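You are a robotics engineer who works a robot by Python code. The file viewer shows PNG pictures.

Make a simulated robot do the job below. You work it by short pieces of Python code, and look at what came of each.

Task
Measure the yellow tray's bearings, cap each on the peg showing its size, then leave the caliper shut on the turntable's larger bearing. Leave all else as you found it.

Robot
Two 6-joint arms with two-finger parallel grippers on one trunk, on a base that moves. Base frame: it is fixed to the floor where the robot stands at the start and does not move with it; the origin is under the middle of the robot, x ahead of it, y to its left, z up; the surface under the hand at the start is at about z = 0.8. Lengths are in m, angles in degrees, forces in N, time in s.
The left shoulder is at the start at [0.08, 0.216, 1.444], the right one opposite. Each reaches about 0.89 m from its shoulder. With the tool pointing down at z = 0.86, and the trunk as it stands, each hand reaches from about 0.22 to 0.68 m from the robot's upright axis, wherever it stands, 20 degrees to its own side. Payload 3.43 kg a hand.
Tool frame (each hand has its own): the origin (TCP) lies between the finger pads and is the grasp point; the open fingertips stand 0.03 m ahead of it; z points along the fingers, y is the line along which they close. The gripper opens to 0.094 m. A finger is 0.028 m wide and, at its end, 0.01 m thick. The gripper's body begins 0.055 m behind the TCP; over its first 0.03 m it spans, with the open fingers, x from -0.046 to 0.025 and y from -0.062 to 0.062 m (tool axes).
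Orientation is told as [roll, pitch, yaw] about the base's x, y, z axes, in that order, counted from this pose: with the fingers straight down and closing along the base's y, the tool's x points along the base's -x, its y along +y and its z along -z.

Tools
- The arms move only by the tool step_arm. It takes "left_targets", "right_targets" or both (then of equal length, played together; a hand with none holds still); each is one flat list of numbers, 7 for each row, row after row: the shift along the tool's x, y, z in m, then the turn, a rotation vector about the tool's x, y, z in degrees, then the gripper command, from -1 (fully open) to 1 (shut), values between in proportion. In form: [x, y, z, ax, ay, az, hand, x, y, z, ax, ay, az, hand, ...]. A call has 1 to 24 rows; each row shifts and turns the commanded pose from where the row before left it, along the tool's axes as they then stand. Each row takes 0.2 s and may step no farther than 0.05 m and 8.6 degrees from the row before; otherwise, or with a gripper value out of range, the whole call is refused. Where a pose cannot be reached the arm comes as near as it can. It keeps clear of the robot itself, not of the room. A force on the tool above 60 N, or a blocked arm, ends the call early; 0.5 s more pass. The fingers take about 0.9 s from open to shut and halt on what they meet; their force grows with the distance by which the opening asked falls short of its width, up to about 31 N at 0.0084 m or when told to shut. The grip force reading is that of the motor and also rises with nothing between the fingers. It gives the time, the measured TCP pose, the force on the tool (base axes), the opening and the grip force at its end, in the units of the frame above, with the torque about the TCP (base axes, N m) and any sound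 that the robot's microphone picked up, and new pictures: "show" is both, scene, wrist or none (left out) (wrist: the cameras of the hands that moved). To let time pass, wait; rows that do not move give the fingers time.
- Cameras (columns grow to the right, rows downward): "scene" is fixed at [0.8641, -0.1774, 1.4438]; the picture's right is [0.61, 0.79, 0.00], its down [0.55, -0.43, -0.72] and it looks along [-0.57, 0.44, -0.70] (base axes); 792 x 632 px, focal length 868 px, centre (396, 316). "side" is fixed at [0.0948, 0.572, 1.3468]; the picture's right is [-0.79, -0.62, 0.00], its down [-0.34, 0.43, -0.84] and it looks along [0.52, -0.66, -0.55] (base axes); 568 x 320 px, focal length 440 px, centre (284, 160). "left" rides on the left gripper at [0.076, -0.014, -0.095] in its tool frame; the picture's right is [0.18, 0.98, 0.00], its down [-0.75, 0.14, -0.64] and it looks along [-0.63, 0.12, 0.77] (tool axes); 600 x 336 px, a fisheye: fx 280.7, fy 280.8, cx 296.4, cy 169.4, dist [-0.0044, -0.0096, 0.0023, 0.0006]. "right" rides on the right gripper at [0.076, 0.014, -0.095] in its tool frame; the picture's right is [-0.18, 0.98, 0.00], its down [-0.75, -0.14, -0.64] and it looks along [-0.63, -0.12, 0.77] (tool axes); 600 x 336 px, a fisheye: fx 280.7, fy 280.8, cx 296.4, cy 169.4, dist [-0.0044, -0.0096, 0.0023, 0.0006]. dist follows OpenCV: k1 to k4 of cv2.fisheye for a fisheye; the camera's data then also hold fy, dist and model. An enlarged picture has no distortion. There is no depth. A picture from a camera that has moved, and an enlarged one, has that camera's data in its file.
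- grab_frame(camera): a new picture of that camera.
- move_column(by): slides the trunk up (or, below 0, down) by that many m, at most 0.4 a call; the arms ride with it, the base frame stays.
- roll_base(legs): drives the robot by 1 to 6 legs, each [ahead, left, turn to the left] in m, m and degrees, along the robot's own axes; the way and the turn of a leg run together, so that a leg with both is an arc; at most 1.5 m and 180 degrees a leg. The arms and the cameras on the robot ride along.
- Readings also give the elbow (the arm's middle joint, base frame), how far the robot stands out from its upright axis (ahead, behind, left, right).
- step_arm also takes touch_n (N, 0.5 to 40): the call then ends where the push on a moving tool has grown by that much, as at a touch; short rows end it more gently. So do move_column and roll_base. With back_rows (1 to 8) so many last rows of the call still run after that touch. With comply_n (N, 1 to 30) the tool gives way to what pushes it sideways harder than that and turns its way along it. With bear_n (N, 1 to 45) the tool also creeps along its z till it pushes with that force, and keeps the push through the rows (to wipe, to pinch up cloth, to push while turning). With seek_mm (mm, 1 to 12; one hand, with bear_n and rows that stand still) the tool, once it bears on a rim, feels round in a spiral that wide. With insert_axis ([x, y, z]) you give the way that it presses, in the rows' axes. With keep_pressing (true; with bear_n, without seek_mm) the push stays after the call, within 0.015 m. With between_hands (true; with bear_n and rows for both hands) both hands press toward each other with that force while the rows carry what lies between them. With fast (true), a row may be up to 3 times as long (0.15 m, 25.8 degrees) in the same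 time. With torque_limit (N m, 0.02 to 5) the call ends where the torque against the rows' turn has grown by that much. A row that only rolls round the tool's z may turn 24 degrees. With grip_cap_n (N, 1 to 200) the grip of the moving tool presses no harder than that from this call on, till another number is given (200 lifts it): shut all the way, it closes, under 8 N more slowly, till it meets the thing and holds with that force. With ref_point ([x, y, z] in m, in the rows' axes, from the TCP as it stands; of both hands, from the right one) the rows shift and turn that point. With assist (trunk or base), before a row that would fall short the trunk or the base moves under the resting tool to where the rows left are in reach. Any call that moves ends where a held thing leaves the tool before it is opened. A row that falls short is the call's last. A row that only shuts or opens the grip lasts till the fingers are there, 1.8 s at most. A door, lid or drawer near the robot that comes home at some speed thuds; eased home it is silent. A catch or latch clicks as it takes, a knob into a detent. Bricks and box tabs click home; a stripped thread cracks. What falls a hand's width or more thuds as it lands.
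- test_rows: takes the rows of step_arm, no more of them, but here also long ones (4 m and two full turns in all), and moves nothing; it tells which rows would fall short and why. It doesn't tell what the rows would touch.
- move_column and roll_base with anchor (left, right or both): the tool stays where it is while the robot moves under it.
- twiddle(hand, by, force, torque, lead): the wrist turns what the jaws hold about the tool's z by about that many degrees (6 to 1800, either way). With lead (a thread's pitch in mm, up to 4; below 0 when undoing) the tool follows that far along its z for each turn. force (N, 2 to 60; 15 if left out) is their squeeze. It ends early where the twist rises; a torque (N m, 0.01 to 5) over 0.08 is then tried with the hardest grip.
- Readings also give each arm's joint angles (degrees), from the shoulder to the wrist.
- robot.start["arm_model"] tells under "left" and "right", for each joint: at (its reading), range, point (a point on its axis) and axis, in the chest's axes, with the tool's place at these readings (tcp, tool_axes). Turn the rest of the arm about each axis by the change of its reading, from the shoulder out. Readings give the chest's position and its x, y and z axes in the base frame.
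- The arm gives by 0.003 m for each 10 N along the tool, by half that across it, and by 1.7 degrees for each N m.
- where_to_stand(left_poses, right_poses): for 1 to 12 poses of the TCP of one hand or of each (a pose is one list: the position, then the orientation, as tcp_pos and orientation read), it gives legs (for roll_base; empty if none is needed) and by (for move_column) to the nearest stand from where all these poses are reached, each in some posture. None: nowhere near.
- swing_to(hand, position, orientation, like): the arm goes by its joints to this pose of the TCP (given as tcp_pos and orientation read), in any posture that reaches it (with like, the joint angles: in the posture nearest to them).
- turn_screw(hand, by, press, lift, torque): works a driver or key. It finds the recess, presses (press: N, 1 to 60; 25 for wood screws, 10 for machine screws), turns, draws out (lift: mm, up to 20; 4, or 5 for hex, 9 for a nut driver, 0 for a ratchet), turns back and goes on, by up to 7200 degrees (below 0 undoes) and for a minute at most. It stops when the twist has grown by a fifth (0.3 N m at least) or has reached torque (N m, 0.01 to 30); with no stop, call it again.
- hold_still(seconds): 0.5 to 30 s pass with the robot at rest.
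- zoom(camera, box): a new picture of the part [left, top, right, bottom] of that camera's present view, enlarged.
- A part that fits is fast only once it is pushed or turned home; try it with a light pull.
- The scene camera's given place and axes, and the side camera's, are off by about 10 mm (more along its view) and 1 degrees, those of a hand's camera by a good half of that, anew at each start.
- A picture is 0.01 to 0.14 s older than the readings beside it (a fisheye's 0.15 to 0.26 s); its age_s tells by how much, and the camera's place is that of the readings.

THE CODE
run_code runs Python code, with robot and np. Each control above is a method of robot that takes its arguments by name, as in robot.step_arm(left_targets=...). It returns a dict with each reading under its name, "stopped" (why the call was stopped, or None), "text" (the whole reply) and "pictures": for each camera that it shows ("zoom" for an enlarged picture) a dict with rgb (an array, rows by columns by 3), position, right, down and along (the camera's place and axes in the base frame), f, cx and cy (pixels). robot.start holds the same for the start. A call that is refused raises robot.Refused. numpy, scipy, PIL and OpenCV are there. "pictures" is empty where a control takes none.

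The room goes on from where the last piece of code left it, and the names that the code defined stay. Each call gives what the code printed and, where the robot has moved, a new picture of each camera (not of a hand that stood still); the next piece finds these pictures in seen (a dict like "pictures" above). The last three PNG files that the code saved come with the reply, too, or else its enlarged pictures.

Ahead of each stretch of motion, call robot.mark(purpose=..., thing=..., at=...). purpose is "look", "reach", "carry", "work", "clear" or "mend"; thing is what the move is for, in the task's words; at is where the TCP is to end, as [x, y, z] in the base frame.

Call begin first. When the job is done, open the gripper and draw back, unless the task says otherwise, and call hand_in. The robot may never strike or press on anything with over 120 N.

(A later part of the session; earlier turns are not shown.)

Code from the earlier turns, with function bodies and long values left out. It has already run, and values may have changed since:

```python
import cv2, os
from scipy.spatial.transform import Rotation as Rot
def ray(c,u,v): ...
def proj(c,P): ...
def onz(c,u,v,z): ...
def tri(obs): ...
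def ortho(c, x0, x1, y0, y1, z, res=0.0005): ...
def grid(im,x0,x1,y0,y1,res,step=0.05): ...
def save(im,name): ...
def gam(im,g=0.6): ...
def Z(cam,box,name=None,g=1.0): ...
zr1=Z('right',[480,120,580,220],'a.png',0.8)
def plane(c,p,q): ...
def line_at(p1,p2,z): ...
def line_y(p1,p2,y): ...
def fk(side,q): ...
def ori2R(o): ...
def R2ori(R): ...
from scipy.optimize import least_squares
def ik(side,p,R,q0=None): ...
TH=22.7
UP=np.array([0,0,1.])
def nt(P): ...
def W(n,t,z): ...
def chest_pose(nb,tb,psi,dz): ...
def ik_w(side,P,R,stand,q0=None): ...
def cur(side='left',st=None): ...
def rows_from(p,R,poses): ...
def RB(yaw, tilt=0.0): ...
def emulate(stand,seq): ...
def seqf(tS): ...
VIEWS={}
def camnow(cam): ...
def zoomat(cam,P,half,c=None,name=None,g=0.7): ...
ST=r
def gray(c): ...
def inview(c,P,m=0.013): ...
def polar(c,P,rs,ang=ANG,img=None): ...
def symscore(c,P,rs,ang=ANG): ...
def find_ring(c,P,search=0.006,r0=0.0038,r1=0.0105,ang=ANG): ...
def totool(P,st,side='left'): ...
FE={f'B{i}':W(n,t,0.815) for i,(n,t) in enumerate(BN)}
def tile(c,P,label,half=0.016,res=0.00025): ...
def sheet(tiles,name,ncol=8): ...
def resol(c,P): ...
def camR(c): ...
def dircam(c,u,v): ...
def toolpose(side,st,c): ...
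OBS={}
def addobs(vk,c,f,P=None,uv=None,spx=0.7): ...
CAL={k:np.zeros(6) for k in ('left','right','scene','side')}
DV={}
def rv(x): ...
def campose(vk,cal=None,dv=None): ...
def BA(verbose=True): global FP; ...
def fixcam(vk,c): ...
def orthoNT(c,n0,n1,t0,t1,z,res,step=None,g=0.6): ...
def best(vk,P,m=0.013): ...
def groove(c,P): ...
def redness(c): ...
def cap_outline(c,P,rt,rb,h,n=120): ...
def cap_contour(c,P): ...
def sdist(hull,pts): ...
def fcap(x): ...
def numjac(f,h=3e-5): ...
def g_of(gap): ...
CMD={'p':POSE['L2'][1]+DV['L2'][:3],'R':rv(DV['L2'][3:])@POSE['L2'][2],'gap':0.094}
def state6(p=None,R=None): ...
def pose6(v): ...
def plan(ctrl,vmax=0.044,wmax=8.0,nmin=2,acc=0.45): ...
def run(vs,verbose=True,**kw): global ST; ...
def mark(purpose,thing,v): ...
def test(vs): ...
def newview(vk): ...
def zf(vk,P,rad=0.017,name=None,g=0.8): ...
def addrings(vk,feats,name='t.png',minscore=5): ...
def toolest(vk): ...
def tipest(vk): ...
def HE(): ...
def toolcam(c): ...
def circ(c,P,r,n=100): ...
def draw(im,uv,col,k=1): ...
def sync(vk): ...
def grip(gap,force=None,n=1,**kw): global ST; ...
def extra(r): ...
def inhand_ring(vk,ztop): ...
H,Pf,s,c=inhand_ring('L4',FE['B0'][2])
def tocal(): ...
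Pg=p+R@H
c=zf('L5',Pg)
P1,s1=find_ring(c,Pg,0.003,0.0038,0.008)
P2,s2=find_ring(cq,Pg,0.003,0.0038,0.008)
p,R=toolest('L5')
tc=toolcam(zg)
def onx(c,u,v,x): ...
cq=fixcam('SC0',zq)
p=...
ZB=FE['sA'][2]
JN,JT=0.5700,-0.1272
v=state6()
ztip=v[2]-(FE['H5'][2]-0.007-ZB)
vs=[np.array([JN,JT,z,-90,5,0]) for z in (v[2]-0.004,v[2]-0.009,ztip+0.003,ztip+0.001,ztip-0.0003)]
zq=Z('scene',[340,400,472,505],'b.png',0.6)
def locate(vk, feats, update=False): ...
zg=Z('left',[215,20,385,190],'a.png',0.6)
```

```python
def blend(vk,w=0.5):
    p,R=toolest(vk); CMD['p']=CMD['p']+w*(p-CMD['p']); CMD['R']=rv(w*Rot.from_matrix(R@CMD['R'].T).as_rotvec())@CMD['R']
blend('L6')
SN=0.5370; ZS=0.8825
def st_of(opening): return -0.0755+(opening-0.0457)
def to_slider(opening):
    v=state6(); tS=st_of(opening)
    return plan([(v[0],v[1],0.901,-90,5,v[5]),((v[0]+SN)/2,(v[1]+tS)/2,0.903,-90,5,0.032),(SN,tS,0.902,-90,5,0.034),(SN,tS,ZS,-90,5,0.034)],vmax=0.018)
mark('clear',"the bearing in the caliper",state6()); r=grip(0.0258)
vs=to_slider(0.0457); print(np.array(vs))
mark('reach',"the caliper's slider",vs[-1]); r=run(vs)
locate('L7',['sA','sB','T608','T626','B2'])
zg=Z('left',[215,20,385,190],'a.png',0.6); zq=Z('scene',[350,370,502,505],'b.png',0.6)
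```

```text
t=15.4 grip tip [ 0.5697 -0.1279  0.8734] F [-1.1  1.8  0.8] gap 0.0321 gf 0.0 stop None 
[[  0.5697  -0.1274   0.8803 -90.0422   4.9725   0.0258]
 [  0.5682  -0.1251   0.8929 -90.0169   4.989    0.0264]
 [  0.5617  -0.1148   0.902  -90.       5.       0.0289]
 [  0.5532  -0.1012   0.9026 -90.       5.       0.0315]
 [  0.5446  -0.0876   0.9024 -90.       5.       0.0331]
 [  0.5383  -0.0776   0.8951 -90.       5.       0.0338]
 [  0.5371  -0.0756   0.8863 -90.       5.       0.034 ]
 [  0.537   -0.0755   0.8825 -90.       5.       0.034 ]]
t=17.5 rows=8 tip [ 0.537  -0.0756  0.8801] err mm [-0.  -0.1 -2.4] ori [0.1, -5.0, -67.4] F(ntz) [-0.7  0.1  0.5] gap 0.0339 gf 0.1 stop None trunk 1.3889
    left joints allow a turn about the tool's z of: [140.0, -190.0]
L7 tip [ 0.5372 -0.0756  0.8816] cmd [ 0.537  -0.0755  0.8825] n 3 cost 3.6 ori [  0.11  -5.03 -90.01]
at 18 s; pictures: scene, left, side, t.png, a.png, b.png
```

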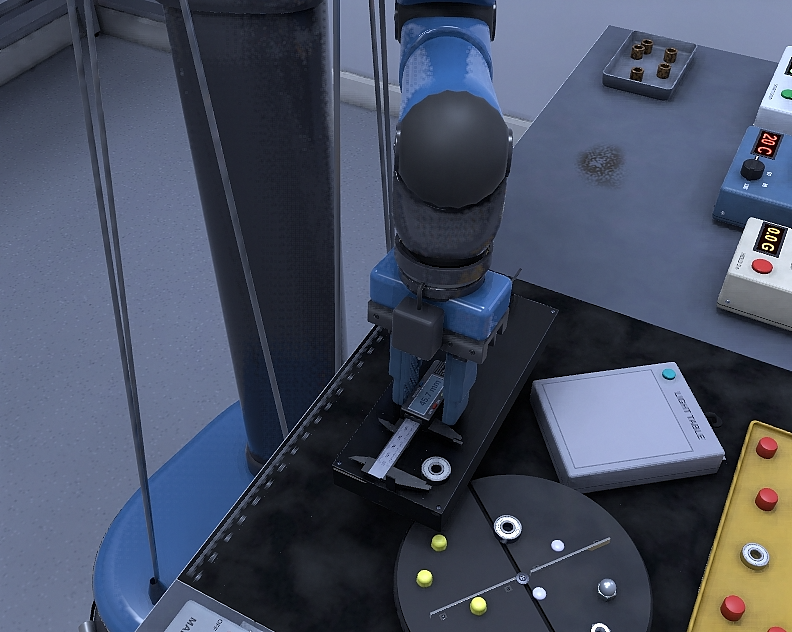

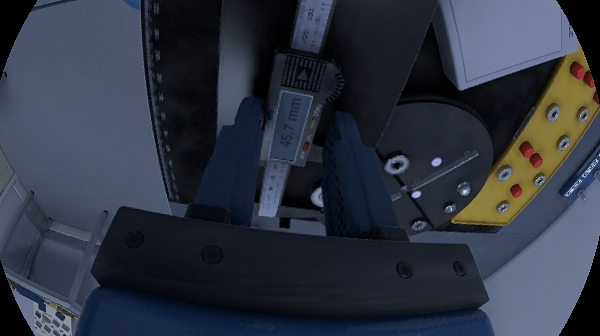

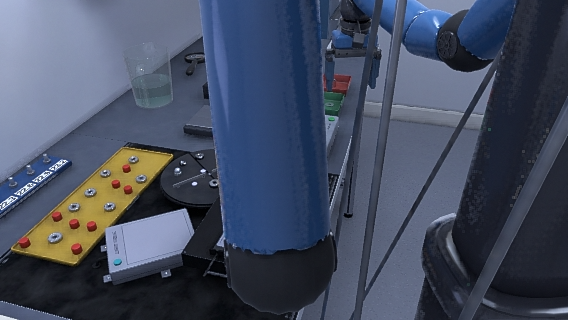

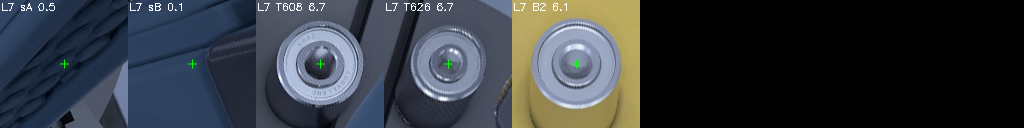

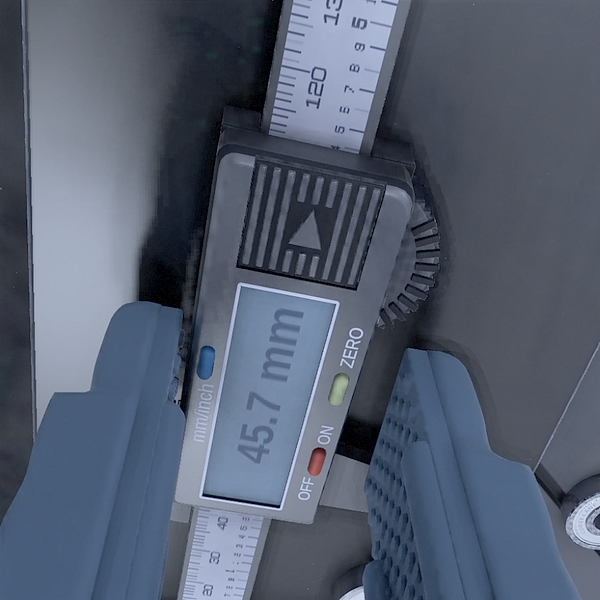

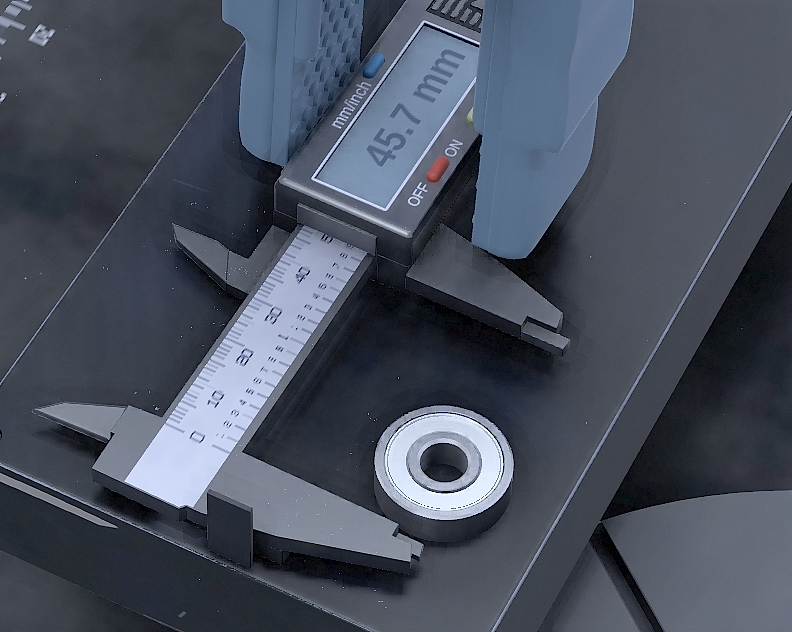

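```python
cq=fixcam('SC0',zq); ZJ=ZB+0.0073
save(orthoNT(cq,0.515,0.59,-0.17,-0.08,ZJ,0.0001,0.005),'a.png')
Pb,s=find_ring(cq,W(0.57,-0.13,ZB+0.007),0.005); print('bearing',nt(Pb),s)
zt=Z('left',[250,0,370,120])
save(orthoNT(fixcam('L7',zt),0.515,0.565,-0.09,0.0,ZB+0.0166,0.0001,0.005),'b.png')
zu=Z('side',[185,235,260,285],'c.png',0.6)
```

```text
bearing [ 0.5696 -0.1298  0.8794] 8.390714319372998
at 18 s; pictures: a.png, b.png, c.png
```

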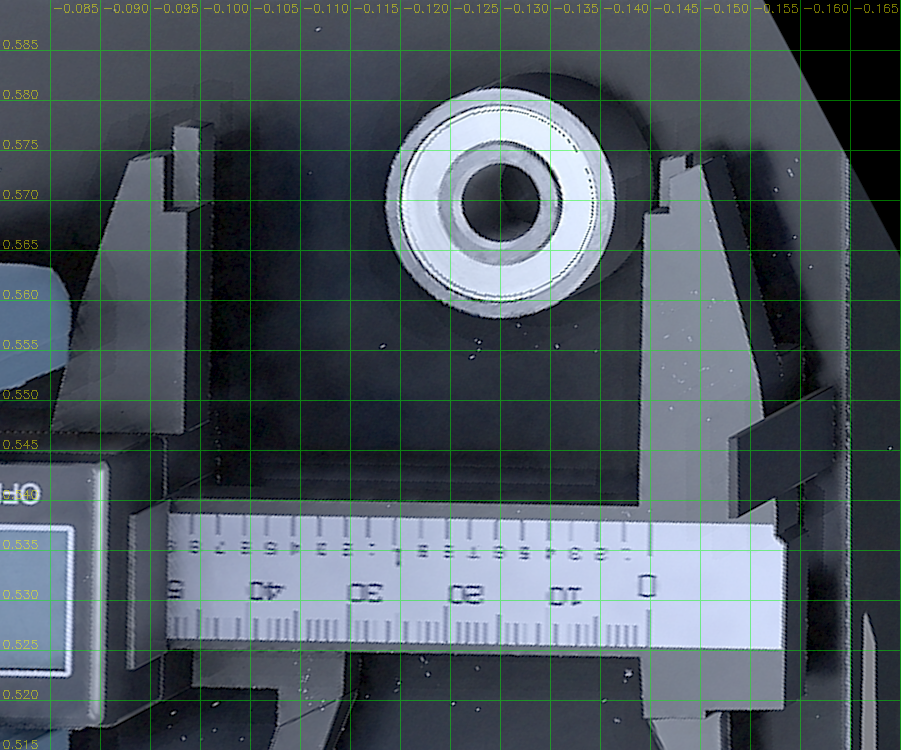

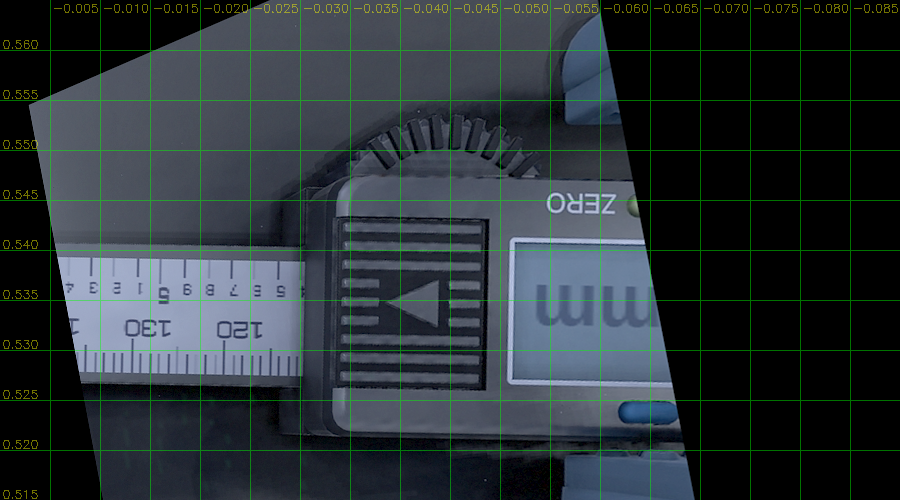

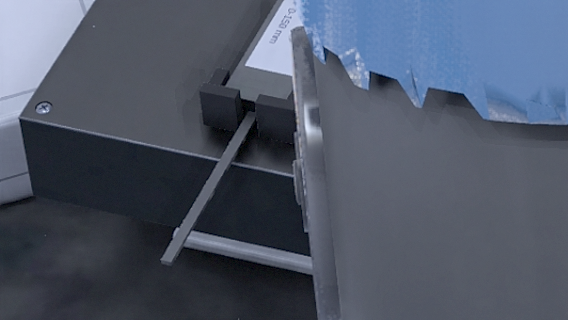

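```python
mark('work',"the caliper's slider",state6()); r=grip(0.0,10)
def calview(name='a.png'):
    z=Z('scene',[350,370,502,505]); c=fixcam('SC0',z)
    save(orthoNT(c,0.515,0.59,-0.165,-0.05,ZJ,0.000125,0.005),name); return c
cq=calview()
zg=Z('left',[235,60,365,190],'b.png',0.6)
```

```text
t=18.9 grip tip [ 0.5372 -0.0763  0.881 ] F [0.1 0.2 0.5] gap 0.0265 gf 9.4 stop None
at 19 s; pictures: scene, left, side, a.png, b.png
```

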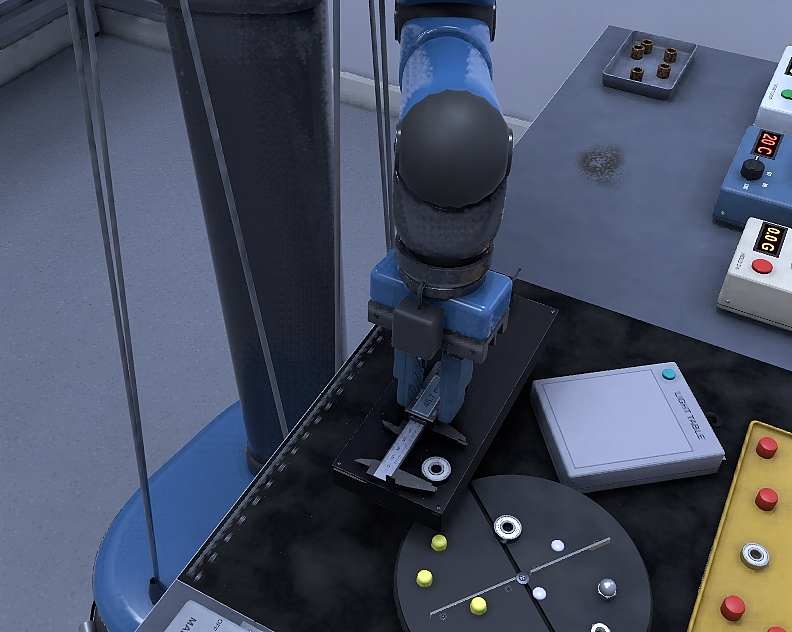

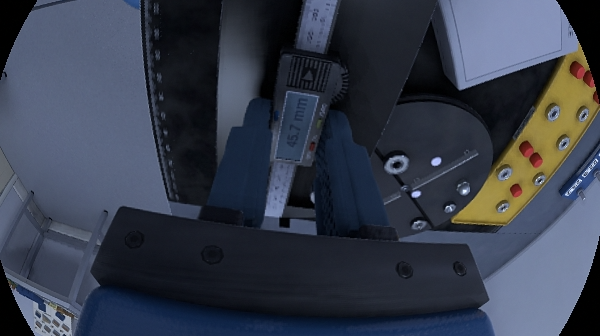

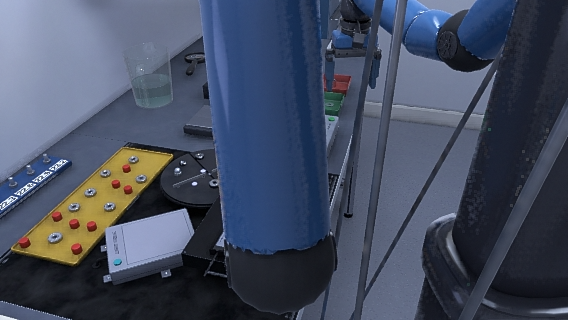

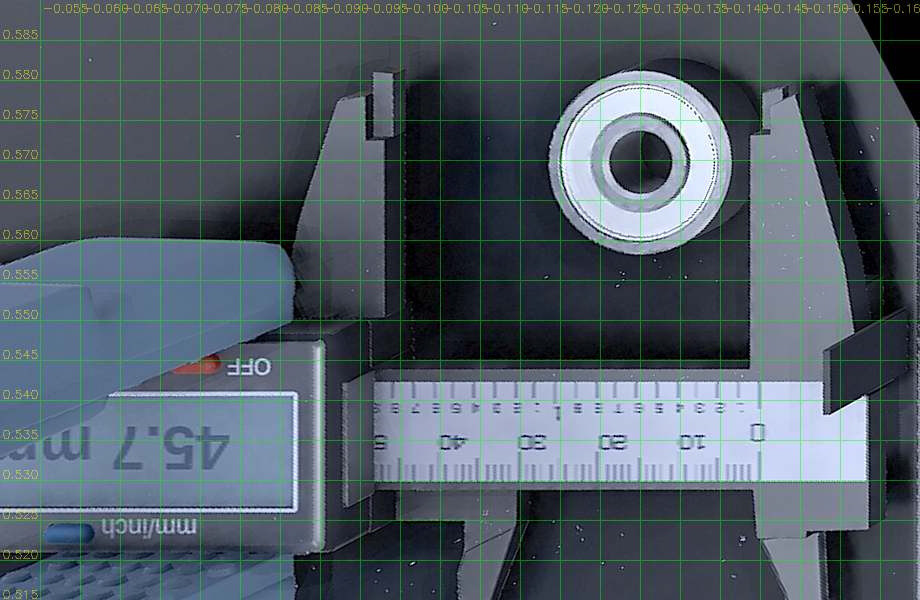

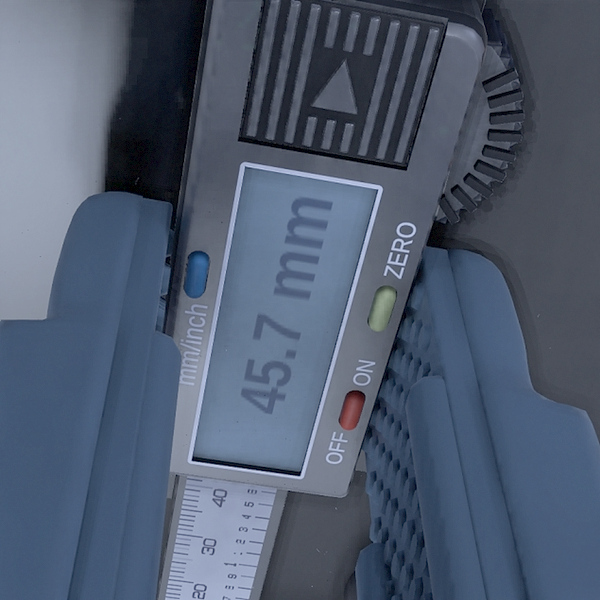

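```python
def slide(dist,over=0.0):
    v=state6(); sg=np.sign(dist); L=abs(dist)+over; xs=[]; x=L; st=0.0008
    while x>0.0005:
        xs.append(x); x-=st; st=min(st*1.6,0.005)
    return [v+np.array([0,sg*x,0,0,0,0]) for x in xs[::-1]]
def display(name='b.png'):
    z=Z('left',[255,80,340,165]); save(np.ascontiguousarray(np.rot90(gam(z['rgb'],0.6),-1))[60:540],name)
vs=slide(-(0.0457-0.0229),0.0010); print([round(v[1],4) for v in vs])
mark('work',"the caliper, shut on the bearing",vs[-1]); r=run(vs,touch_n=8)
cq=calview(); display()
```

```text
[np.float64(-0.0769), np.float64(-0.0819), np.float64(-0.0869), np.float64(-0.0919), np.float64(-0.0952), np.float64(-0.0972), np.float64(-0.0985), np.float64(-0.0993)]
t=20.7 rows=8 tip [ 0.5362 -0.0976  0.8813] err mm [-0.8  1.7 -1.2] ori [0.1, -4.9, -67.3] F(ntz) [0.5 3.8 1.6] gap 0.0263 gf 8.5 stop None trunk 1.3889
    left joints allow a turn about the tool's z of: [150.0, -190.0]
at 21 s; pictures: scene, left, side, a.png, b.png
```

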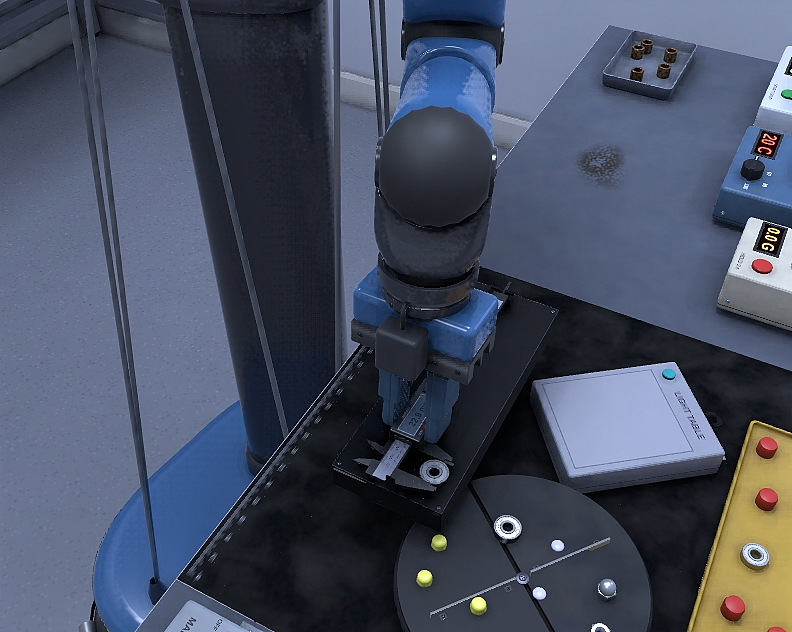

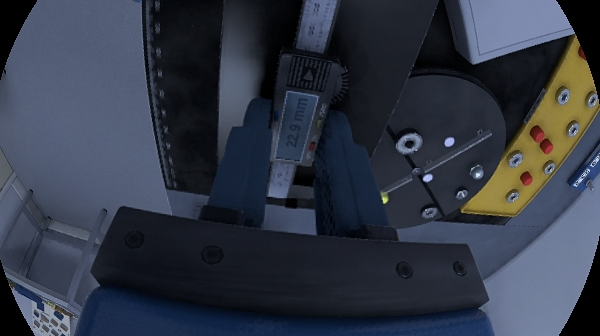

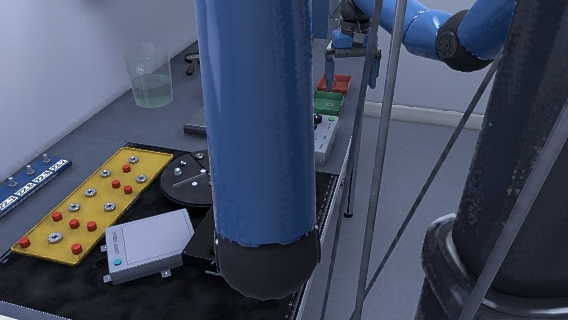

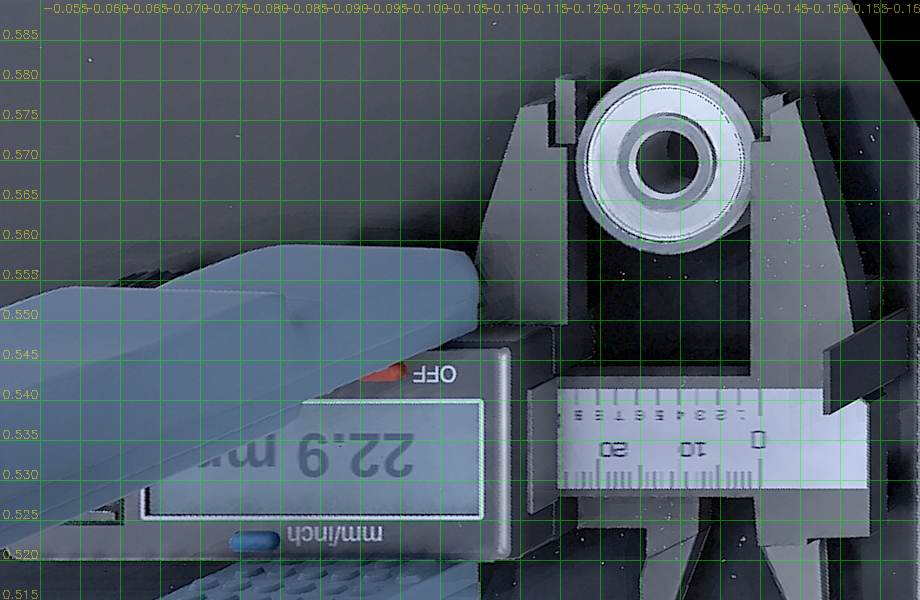

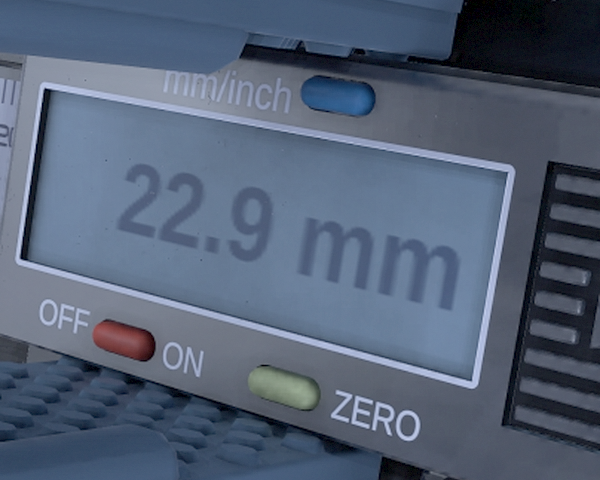

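```python
def settle(s=1.0):
    global ST
    r=robot.hold_still(seconds=s); ST=r; print('F mean',np.round(nt(r['left_wrist_force']),2),extra(r)); return r
r=settle(); display('c.png')
OPEN=0.0375
vs=slide(OPEN-0.0229+0.0010+0.0004); vs=[state6()+np.array([0,x,0,0,0,0]) for x in np.array([0.2,0.55,0.87,1.0])*(OPEN-0.0229+0.0014)]
mark('work',"the caliper's slider, open",vs[-1]); r=run(vs)
mark('clear',"the caliper's slider",vs[-1]); r=grip(0.0310)
cq=calview(); display()
```

```text
F mean [1.3  3.36 1.5 ] 
t=22.8 rows=4 tip [ 0.536  -0.0855  0.881 ] err mm [-1.  -2.2 -1.5] ori [0.1, -5.0, -67.4] F(ntz) [ 0.3 -0.6 -0.3] gap 0.0263 gf 8.3 stop None trunk 1.388
    left joints allow a turn about the tool's z of: [140.0, -190.0]
t=23.5 grip tip [ 0.5372 -0.0854  0.8799] F [-0.1  0.8  0. ] gap 0.0313 gf 0.2 stop None
at 24 s; pictures: scene, left, side, c.png, a.png, b.png
```

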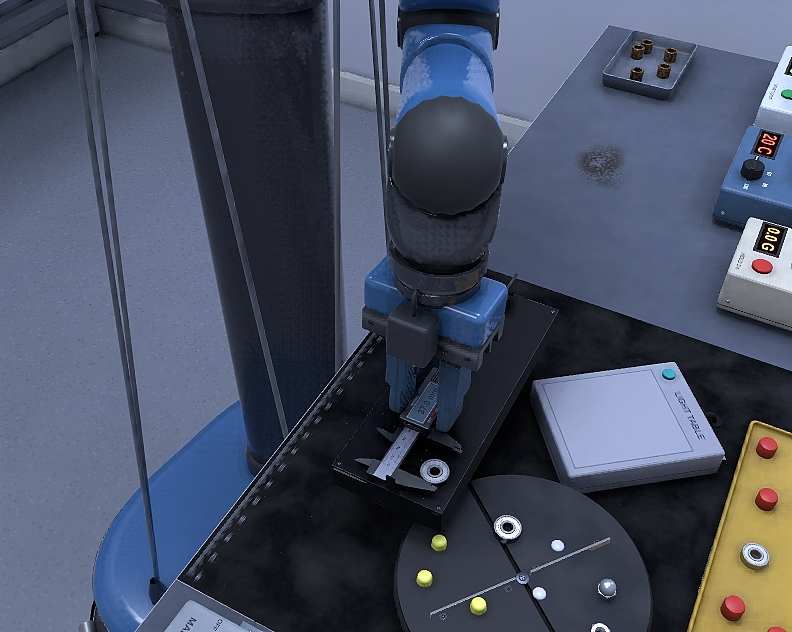

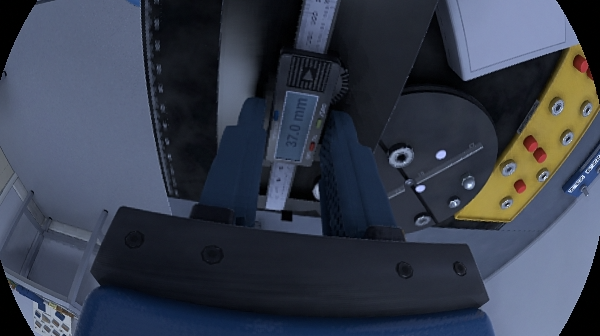

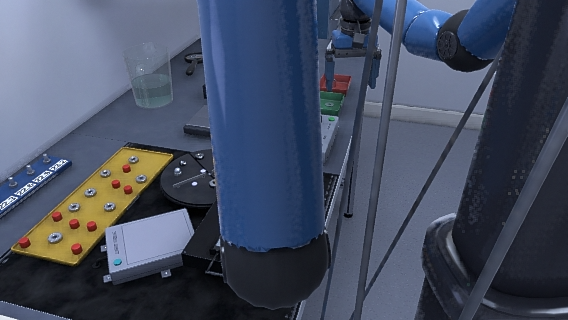

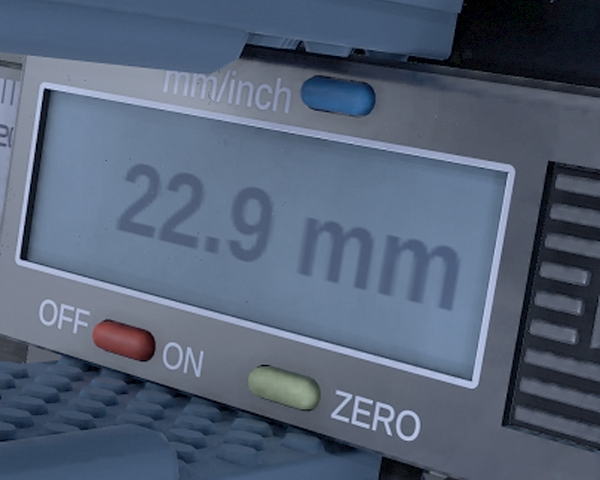

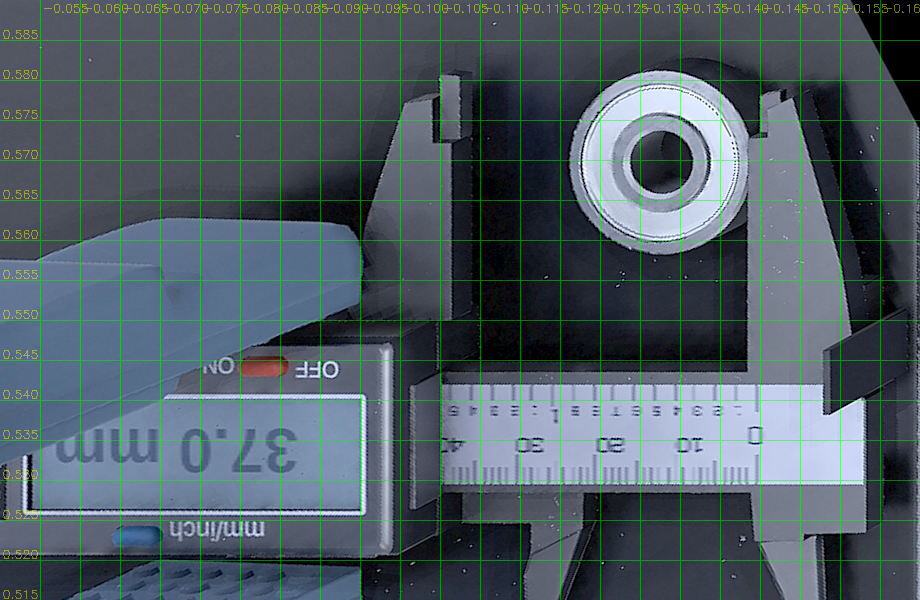

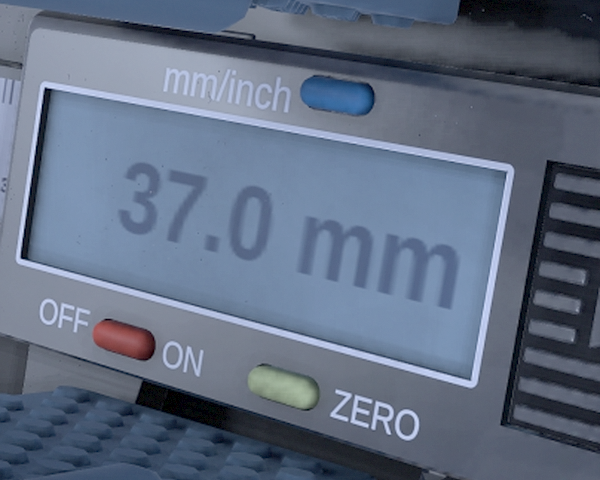

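```python
def bearing_in_cal():
    c=fixcam('SC0',Z('scene',[370,420,482,510])); Pb,s=find_ring(c,W(0.57,-0.132,ZB+0.007),0.004); print('bearing',nt(Pb),round(s,1)); return Pb
def setgap(vs,gap0,gap1,k):
    for i,v in enumerate(vs): v[5]=gap0 if i<k else gap1
    return vs
PT=-0.1270
def to_bearing(Pb,D):
    v=state6(); n_=nt(Pb)[0]
    vs=plan([(v[0],v[1],0.902,-90,5,0),((v[0]+n_)/2,(v[1]+PT)/2,0.903,-90,5,0),(n_,PT,0.901,-90,5,0),(n_,PT,0.8855,-90,5,0)],vmax=0.018)
    return setgap(vs,v[5],D+0.0033,2)
Pb=bearing_in_cal()
vs=to_bearing(Pb,0.0229); print(np.array(vs))
mark('reach',"the measured bearing",vs[-1]); r=run(vs)
locate('L8',['sB','T608','T626','B2'])
def ring_here(vk,P,r0=0.0038,r1=0.008,search=0.004):
    c=zf(vk,P,0.018); Pf,s=find_ring(c,P,search,r0,r1); return Pf,s,c
Pf,s,c=ring_here('L8',Pb); print('bearing by hand cam',nt(Pf),s)
zg=Z('left',[215,20,385,190],'a.png',0.6)
```

```text
bearing [ 0.5697 -0.1323  0.8794] 8.4
[[  0.5372  -0.0836   0.8883 -90.       5.       0.031 ]
 [  0.5404  -0.0879   0.8998 -90.       5.       0.031 ]
 [  0.5497  -0.1003   0.9027 -90.       5.       0.0262]
 [  0.5594  -0.1132   0.9022 -90.       5.       0.0262]
 [  0.5675  -0.124    0.8977 -90.       5.       0.0262]
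 [  0.5695  -0.1268   0.8893 -90.       5.       0.0262]
 [  0.5697  -0.127    0.8855 -90.       5.       0.0262]]
t=25.6 rows=7 tip [ 0.569  -0.1275  0.8835] err mm [-0.6 -0.5 -2. ] ori [0.2, -5.3, -67.4] F(ntz) [-0.3 -0.2  0. ] gap 0.0285 gf 0.1 stop None trunk 1.388
    left joints allow a turn about the tool's z of: [140.0, -200.0]
L8 tip [ 0.5691 -0.1275  0.8848] cmd [ 0.5697 -0.127   0.8855] n 4 cost 1.7 ori [  0.1   -5.24 -90.1 ]
bearing by hand cam [ 0.5697 -0.1321  0.8794] 5.197981056033181
at 26 s; pictures: scene, left, side, t.png, a.png
```

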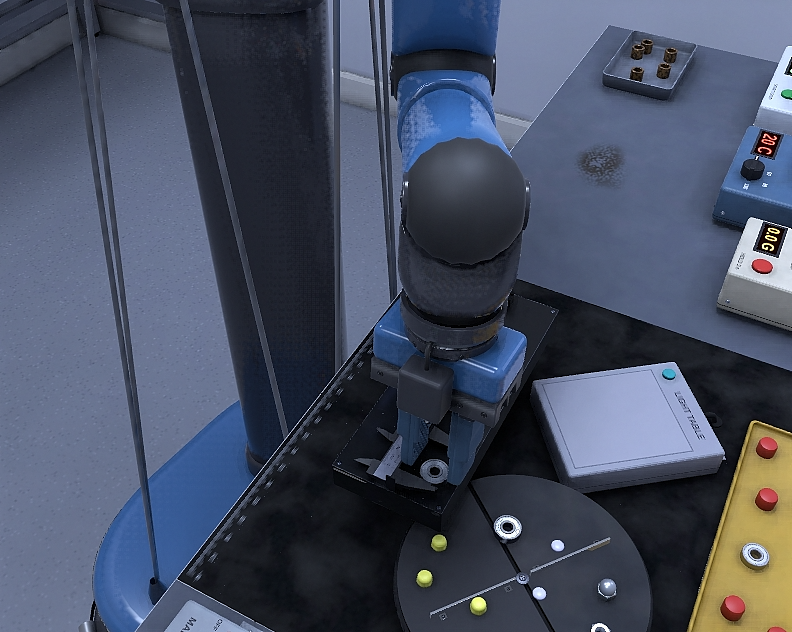

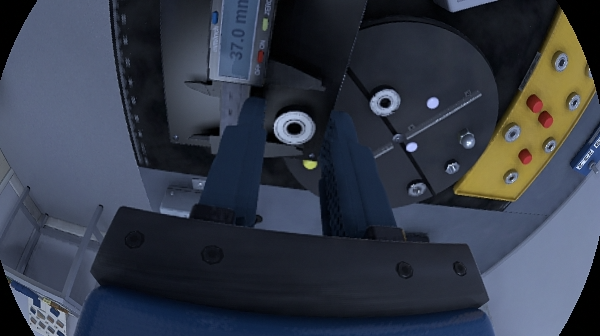

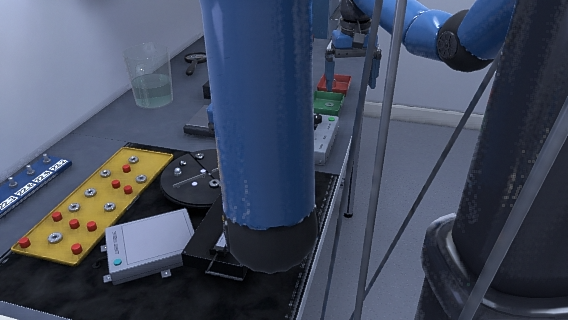

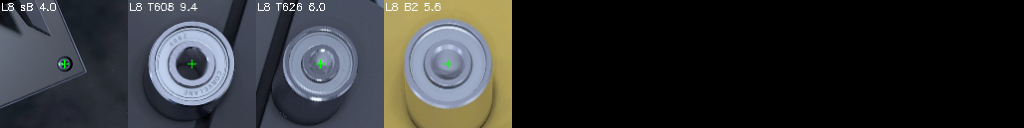

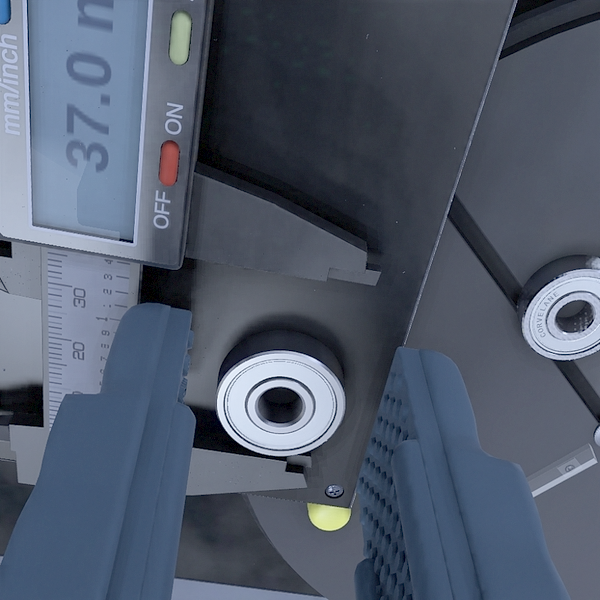

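```python
r=robot.hold_still(seconds=0.5); ST=r; print(r['time_s'],r['left_finger_gap'],r['left_gripper_force'],extra(r))
zg=Z('left',[215,20,385,190],'a.png',0.6)
```

```text
26.1 0.0285 0.1
at 26 s; pictures: scene, side, a.png
```

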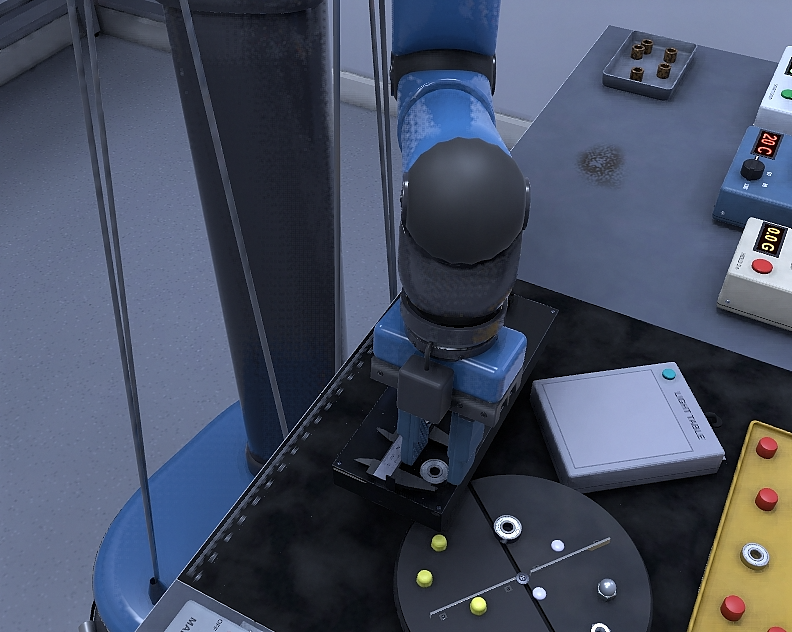

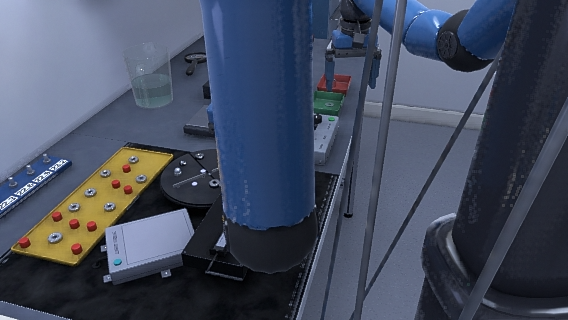

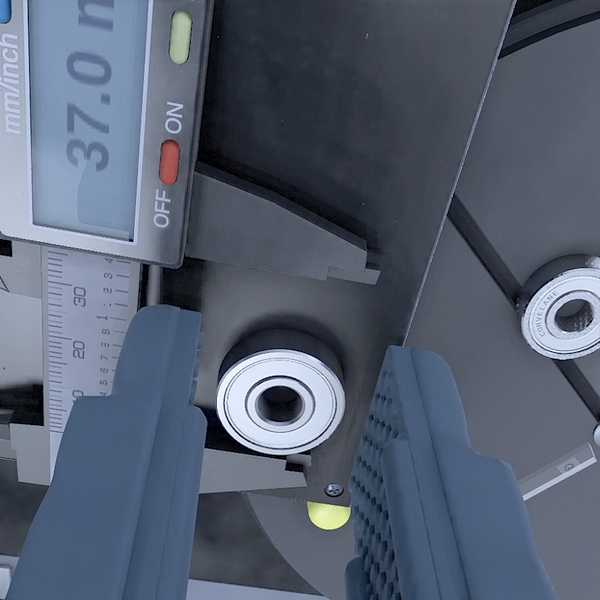

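```python
sync('L8')
v=state6(); tgt=np.array([0.5703,-0.1268,ZB+0.0021,-90,5,CMD['gap']])
vs=[np.r_[tgt[:2],z,tgt[3:]] for z in (v[2]-0.003,tgt[2]+0.003,tgt[2])]
mark('reach',"the measured bearing",vs[-1]); r=run(vs,touch_n=4)
if r['stopped'] is None:
    r=grip(0.0,20)
    locate('L9',['sB','T608','T626','B2'])
    H,Pf,s,c=inhand_ring('L9',ZB+0.007); print('in hand',H,nt(Pf),s)
    Pb=bearing_in_cal()
zg=Z('left',[215,20,385,190],'a.png',0.6)
```

```text
t=27.1 rows=3 tip [ 0.57   -0.1265  0.8738] err mm [-0.3  0.3 -0.7] ori [0.0, -4.9, -67.0] F(ntz) [-0.8  0.1  0.7] gap 0.0265 gf 0.0 stop None trunk 1.388
    left joints allow a turn about the tool's z of: [140.0, -200.0]
t=28.0 grip tip [ 0.5701 -0.1267  0.8741] F [ 0.1 -0.1  0. ] gap 0.0222 gf 17.9 stop None 
L9 tip [ 0.5705 -0.1272  0.8748] cmd [ 0.5703 -0.1268  0.8745] n 4 cost 3.9 ori [ -0.05  -4.86 -89.68]
in hand [-0.0058 -0.0001  0.0258] [ 0.5705 -0.1326  0.8794] 4.17735709148863
bearing [ 0.5703 -0.132   0.8794] 5.4
at 28 s; pictures: scene, left, side, t.png, a.png
```

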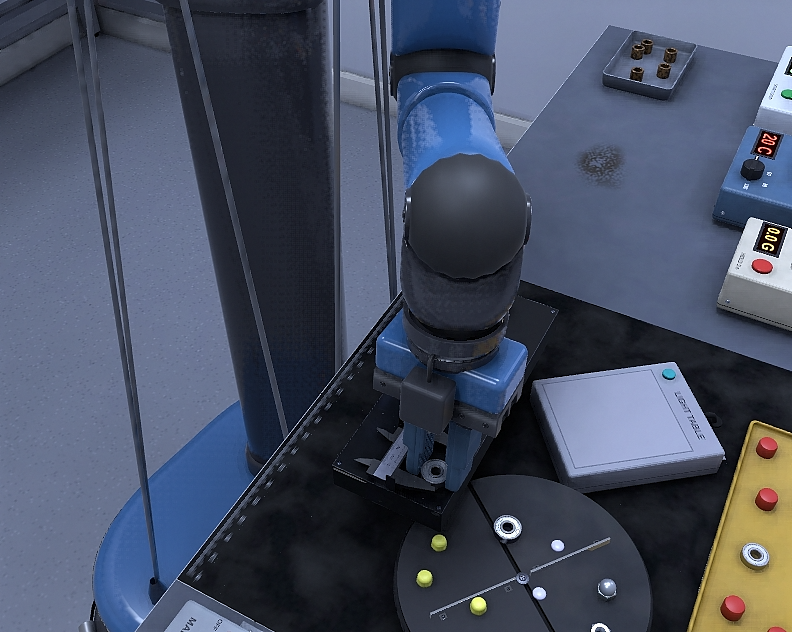

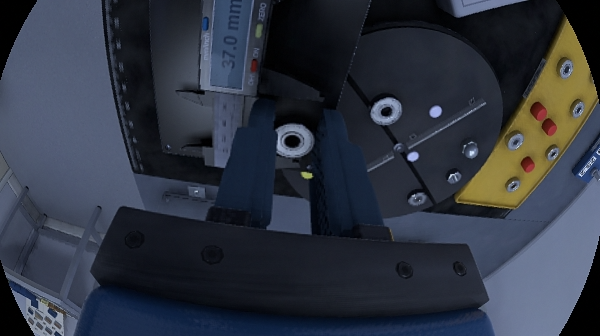

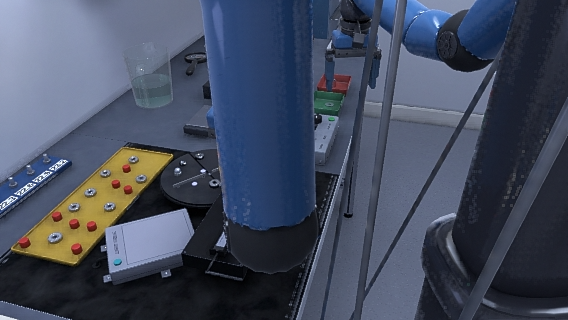

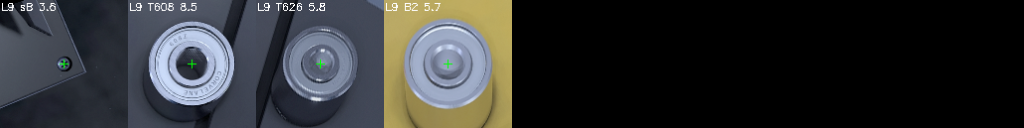

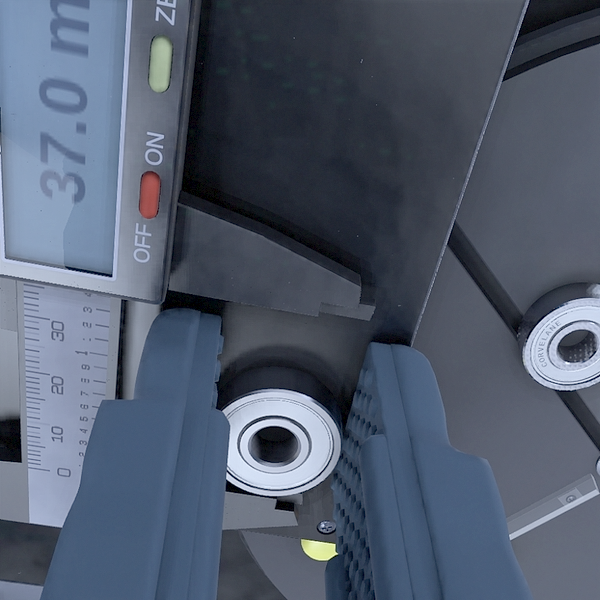

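```python
VIEWS['SD1']+=[Z('side',[0,148,70,188])]
zp=Z('left',[555,120,600,180]); VIEWS['L9'].append(zp)
PN=[(1.0195+0.0027*i,-0.135+0.045*i) for i in range(8)]
def upright(c,P,w=0.016,z0=0.812,z1=0.852,res=0.0002):
    d=P-c['position']; d[2]=0; d/=np.linalg.norm(d); e=np.cross(d,UP)
    zs=np.arange(z1,z0,-res); xs=np.arange(-w,w,res); Zg,X=np.meshgrid(zs,xs,indexing='ij')
    Q=np.array([P[0],P[1],0])+X[...,None]*e+Zg[...,None]*UP
    uv=proj(c,Q).astype(np.float32); im=gam(cv2.remap(np.ascontiguousarray(c['rgb']),uv[...,0],uv[...,1],cv2.INTER_CUBIC),0.8)
    return im
c1=fixcam('L1',VIEWS['L1'][2]); c2=fixcam('SD1',VIEWS['SD1'][-1]); c3=fixcam('R0',zr1)
save(gam(c2['rgb'],0.8),'a.png'); save(gam(VIEWS['L2'][3]['rgb'],0.8),'b.png'); save(gam(VIEWS['L1'][6]['rgb'],0.8),'c.png')
```

```text
at 28 s; pictures: a.png, b.png, c.png
```

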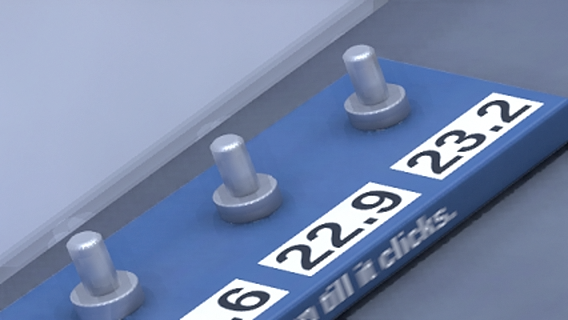

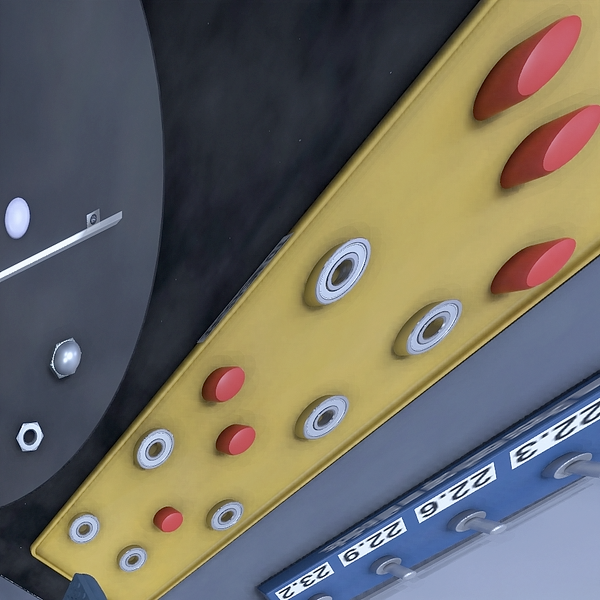

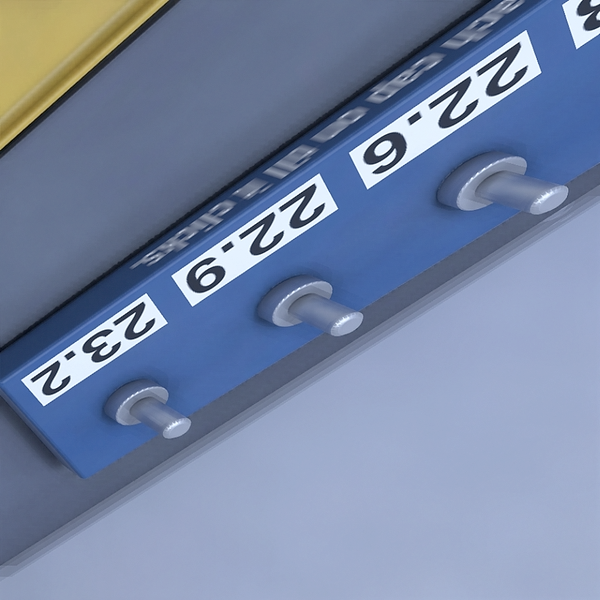

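```python
c1=fixcam('L1',VIEWS['L1'][6])
tops=[((357,53),(177,428)),((227,143),(347,323)),((85,241),(549,200))]
cols=[((375,99),(142,403)),((247,191),(303,301)),((106,291),(493,184))]
TP=[];CP=[]
for (a,b),(d,e) in zip(tops,cols):
    P,er=tri([(c2,*a),(c1,*b)]); Q,er2=tri([(c2,*d),(c1,*e)]); print(nt(P),np.round(er,4),nt(Q),np.round(er2,4)); TP.append(nt(P)); CP.append(nt(Q))
for lab,(u,v) in [('22.9',(129,501)),('22.6',(214,480)),('22.3',(305,459)),('21.7',(403,435)),('21.4',(506,410))]: print(lab,nt(onz(c3,u,v,np.mean(TP,0)[2])))
print('label corner',nt(tri([(c2,545,104),(c1,21,376)])[0]), nt(tri([(c2,391,168),(c1,168,323)])[0]))
print('board far corner',nt(tri([(c2,381,58),(c1,82,478)])[0]))
for z in (0.80,):
    print('wall side',nt(onz(c2,0,281,z)),nt(onz(c2,388,0,z)),'left',nt(onz(c1,0,567,z)),nt(onz(c1,600,187,z)))
    print('wall2 side',nt(onz(c2,0,255,z)),'left',nt(onz(c1,10,577,z)))
print('sizes',np.linalg.norm(onz(c2,213,194,CP[1][2])-onz(c2,281,188,CP[1][2])),np.linalg.norm(onz(c2,211,150,TP[1][2]-0.001)-onz(c2,245,142,TP[1][2]-0.001)))
```

```text
[ 1.0238 -0.1277  0.8342] [0.0003 0.0003] [ 1.0227 -0.1273  0.8199] [0.0002 0.0002]
[ 1.0254 -0.0828  0.8345] [0.0003 0.0003] [ 1.0246 -0.0824  0.8199] [0.0004 0.0004]
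[ 1.0279 -0.0381  0.8343] [0.0005 0.0005] [ 1.0281 -0.0379  0.8195] [0.0009 0.0009]
22.9 [ 1.0225 -0.0839  0.8343]
22.6 [ 1.0245 -0.0387  0.8343]
22.3 [1.0284 0.0065 0.8343]
21.7 [1.0306 0.0518 0.8343]
21.4 [1.0331 0.0961 0.8343]
label corner [ 0.9839 -0.1441  0.8143] [ 1.0038 -0.1079  0.8142]
board far corner [ 1.0457 -0.1534  0.8134]
wall side [ 1.0828 -0.053   0.8   ] [ 1.0824 -0.1955  0.8   ] left [ 1.085  -0.1942  0.8   ] [ 1.0845 -0.0095  0.8   ]
wall2 side [ 1.0918 -0.0623  0.8   ] left [ 1.0943 -0.1948  0.8   ]
sizes 0.016507593901711172 0.007846481343638932
at 28 s; pictures: none, as the robot has not moved
```

```python
LAB=['23.2','22.9','22.6','22.3','21.7','21.4','21.1','20.8']
ZP,ZC,ZL=0.8343,0.8198,0.8142
PEG={l:W(1.0230+0.0025*i,-0.1275+0.04493*i,ZP) for i,l in enumerate(LAB)}
def tip_for(P,H,yaw=0,tilt=5):
    R=RB(yaw,tilt); return np.r_[nt(P-R@H+0.03*R[:,2]),yaw,tilt,0.0]
def to_peg(lab,H,dz=0.022):
    v=state6(); e=tip_for(PEG[lab]+(dz+0.007)*UP,H)
    return plan([(v[0],v[1]+0.002,0.898,-90,5,0),(v[0]+0.04,v[1]+0.005,0.905,-80,6,0),(e[0]-0.12,e[1]-0.1*(e[1]-v[1]),0.895,-10,5,0),(e[0]-0.005,e[1],0.885,0,5,0),e])
blend('L9')
vs=to_peg('22.9',H); print(np.array(vs)); t_=test(vs); print(t_)
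if 'every row' in t_:
    mark('carry',"the bearing, to the 22.9 peg",vs[-1]); r=run(vs)
    zg=Z('left',[215,20,385,190],'a.png',0.7)
```

```text
[[  0.5735  -0.1255   0.8899 -89.1669   5.0523   0.    ]
 [  0.5986  -0.1227   0.9023 -82.988    5.6213   0.    ]
 [  0.6314  -0.1192   0.9029 -74.994    5.7457   0.    ]
 [  0.6643  -0.1153   0.9026 -66.9988   5.7342   0.    ]
 [  0.6973  -0.1114   0.9018 -59.0037   5.6721   0.    ]
 [  0.7304  -0.1075   0.9008 -51.009    5.5813   0.    ]
 [  0.7635  -0.1035   0.8997 -43.0145   5.4717   0.    ]
 [  0.7974  -0.0995   0.8985 -35.02     5.3591   0.    ]
 [  0.8328  -0.0955   0.8971 -27.0254   5.2494   0.    ]
 [  0.8706  -0.0915   0.8954 -19.0308   5.1443   0.    ]
 [  0.9128  -0.0877   0.8931 -11.1178   5.0495   0.    ]
 [  0.9566  -0.0848   0.8901  -5.0921   5.       0.    ]
 [  0.9958  -0.0833   0.8824  -1.7553   5.       0.    ]
 [  1.0161  -0.0826   0.8682  -0.1923   5.       0.    ]
 [  1.0201  -0.0825   0.8586   0.       5.       0.    ]]
every row is in reach
t=31.5 rows=15 tip [ 1.0206 -0.0812  0.8587] err mm [0.5 1.3 0.1] ori [0.3, -5.3, 22.7] F(ntz) [-0.2 -0.7  1. ] gap 0.0222 gf 16.9 stop None trunk 1.388
    left joints allow a turn about the tool's z of: [190.0, -150.0]
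at 31 s; pictures: scene, left, side, a.png
```

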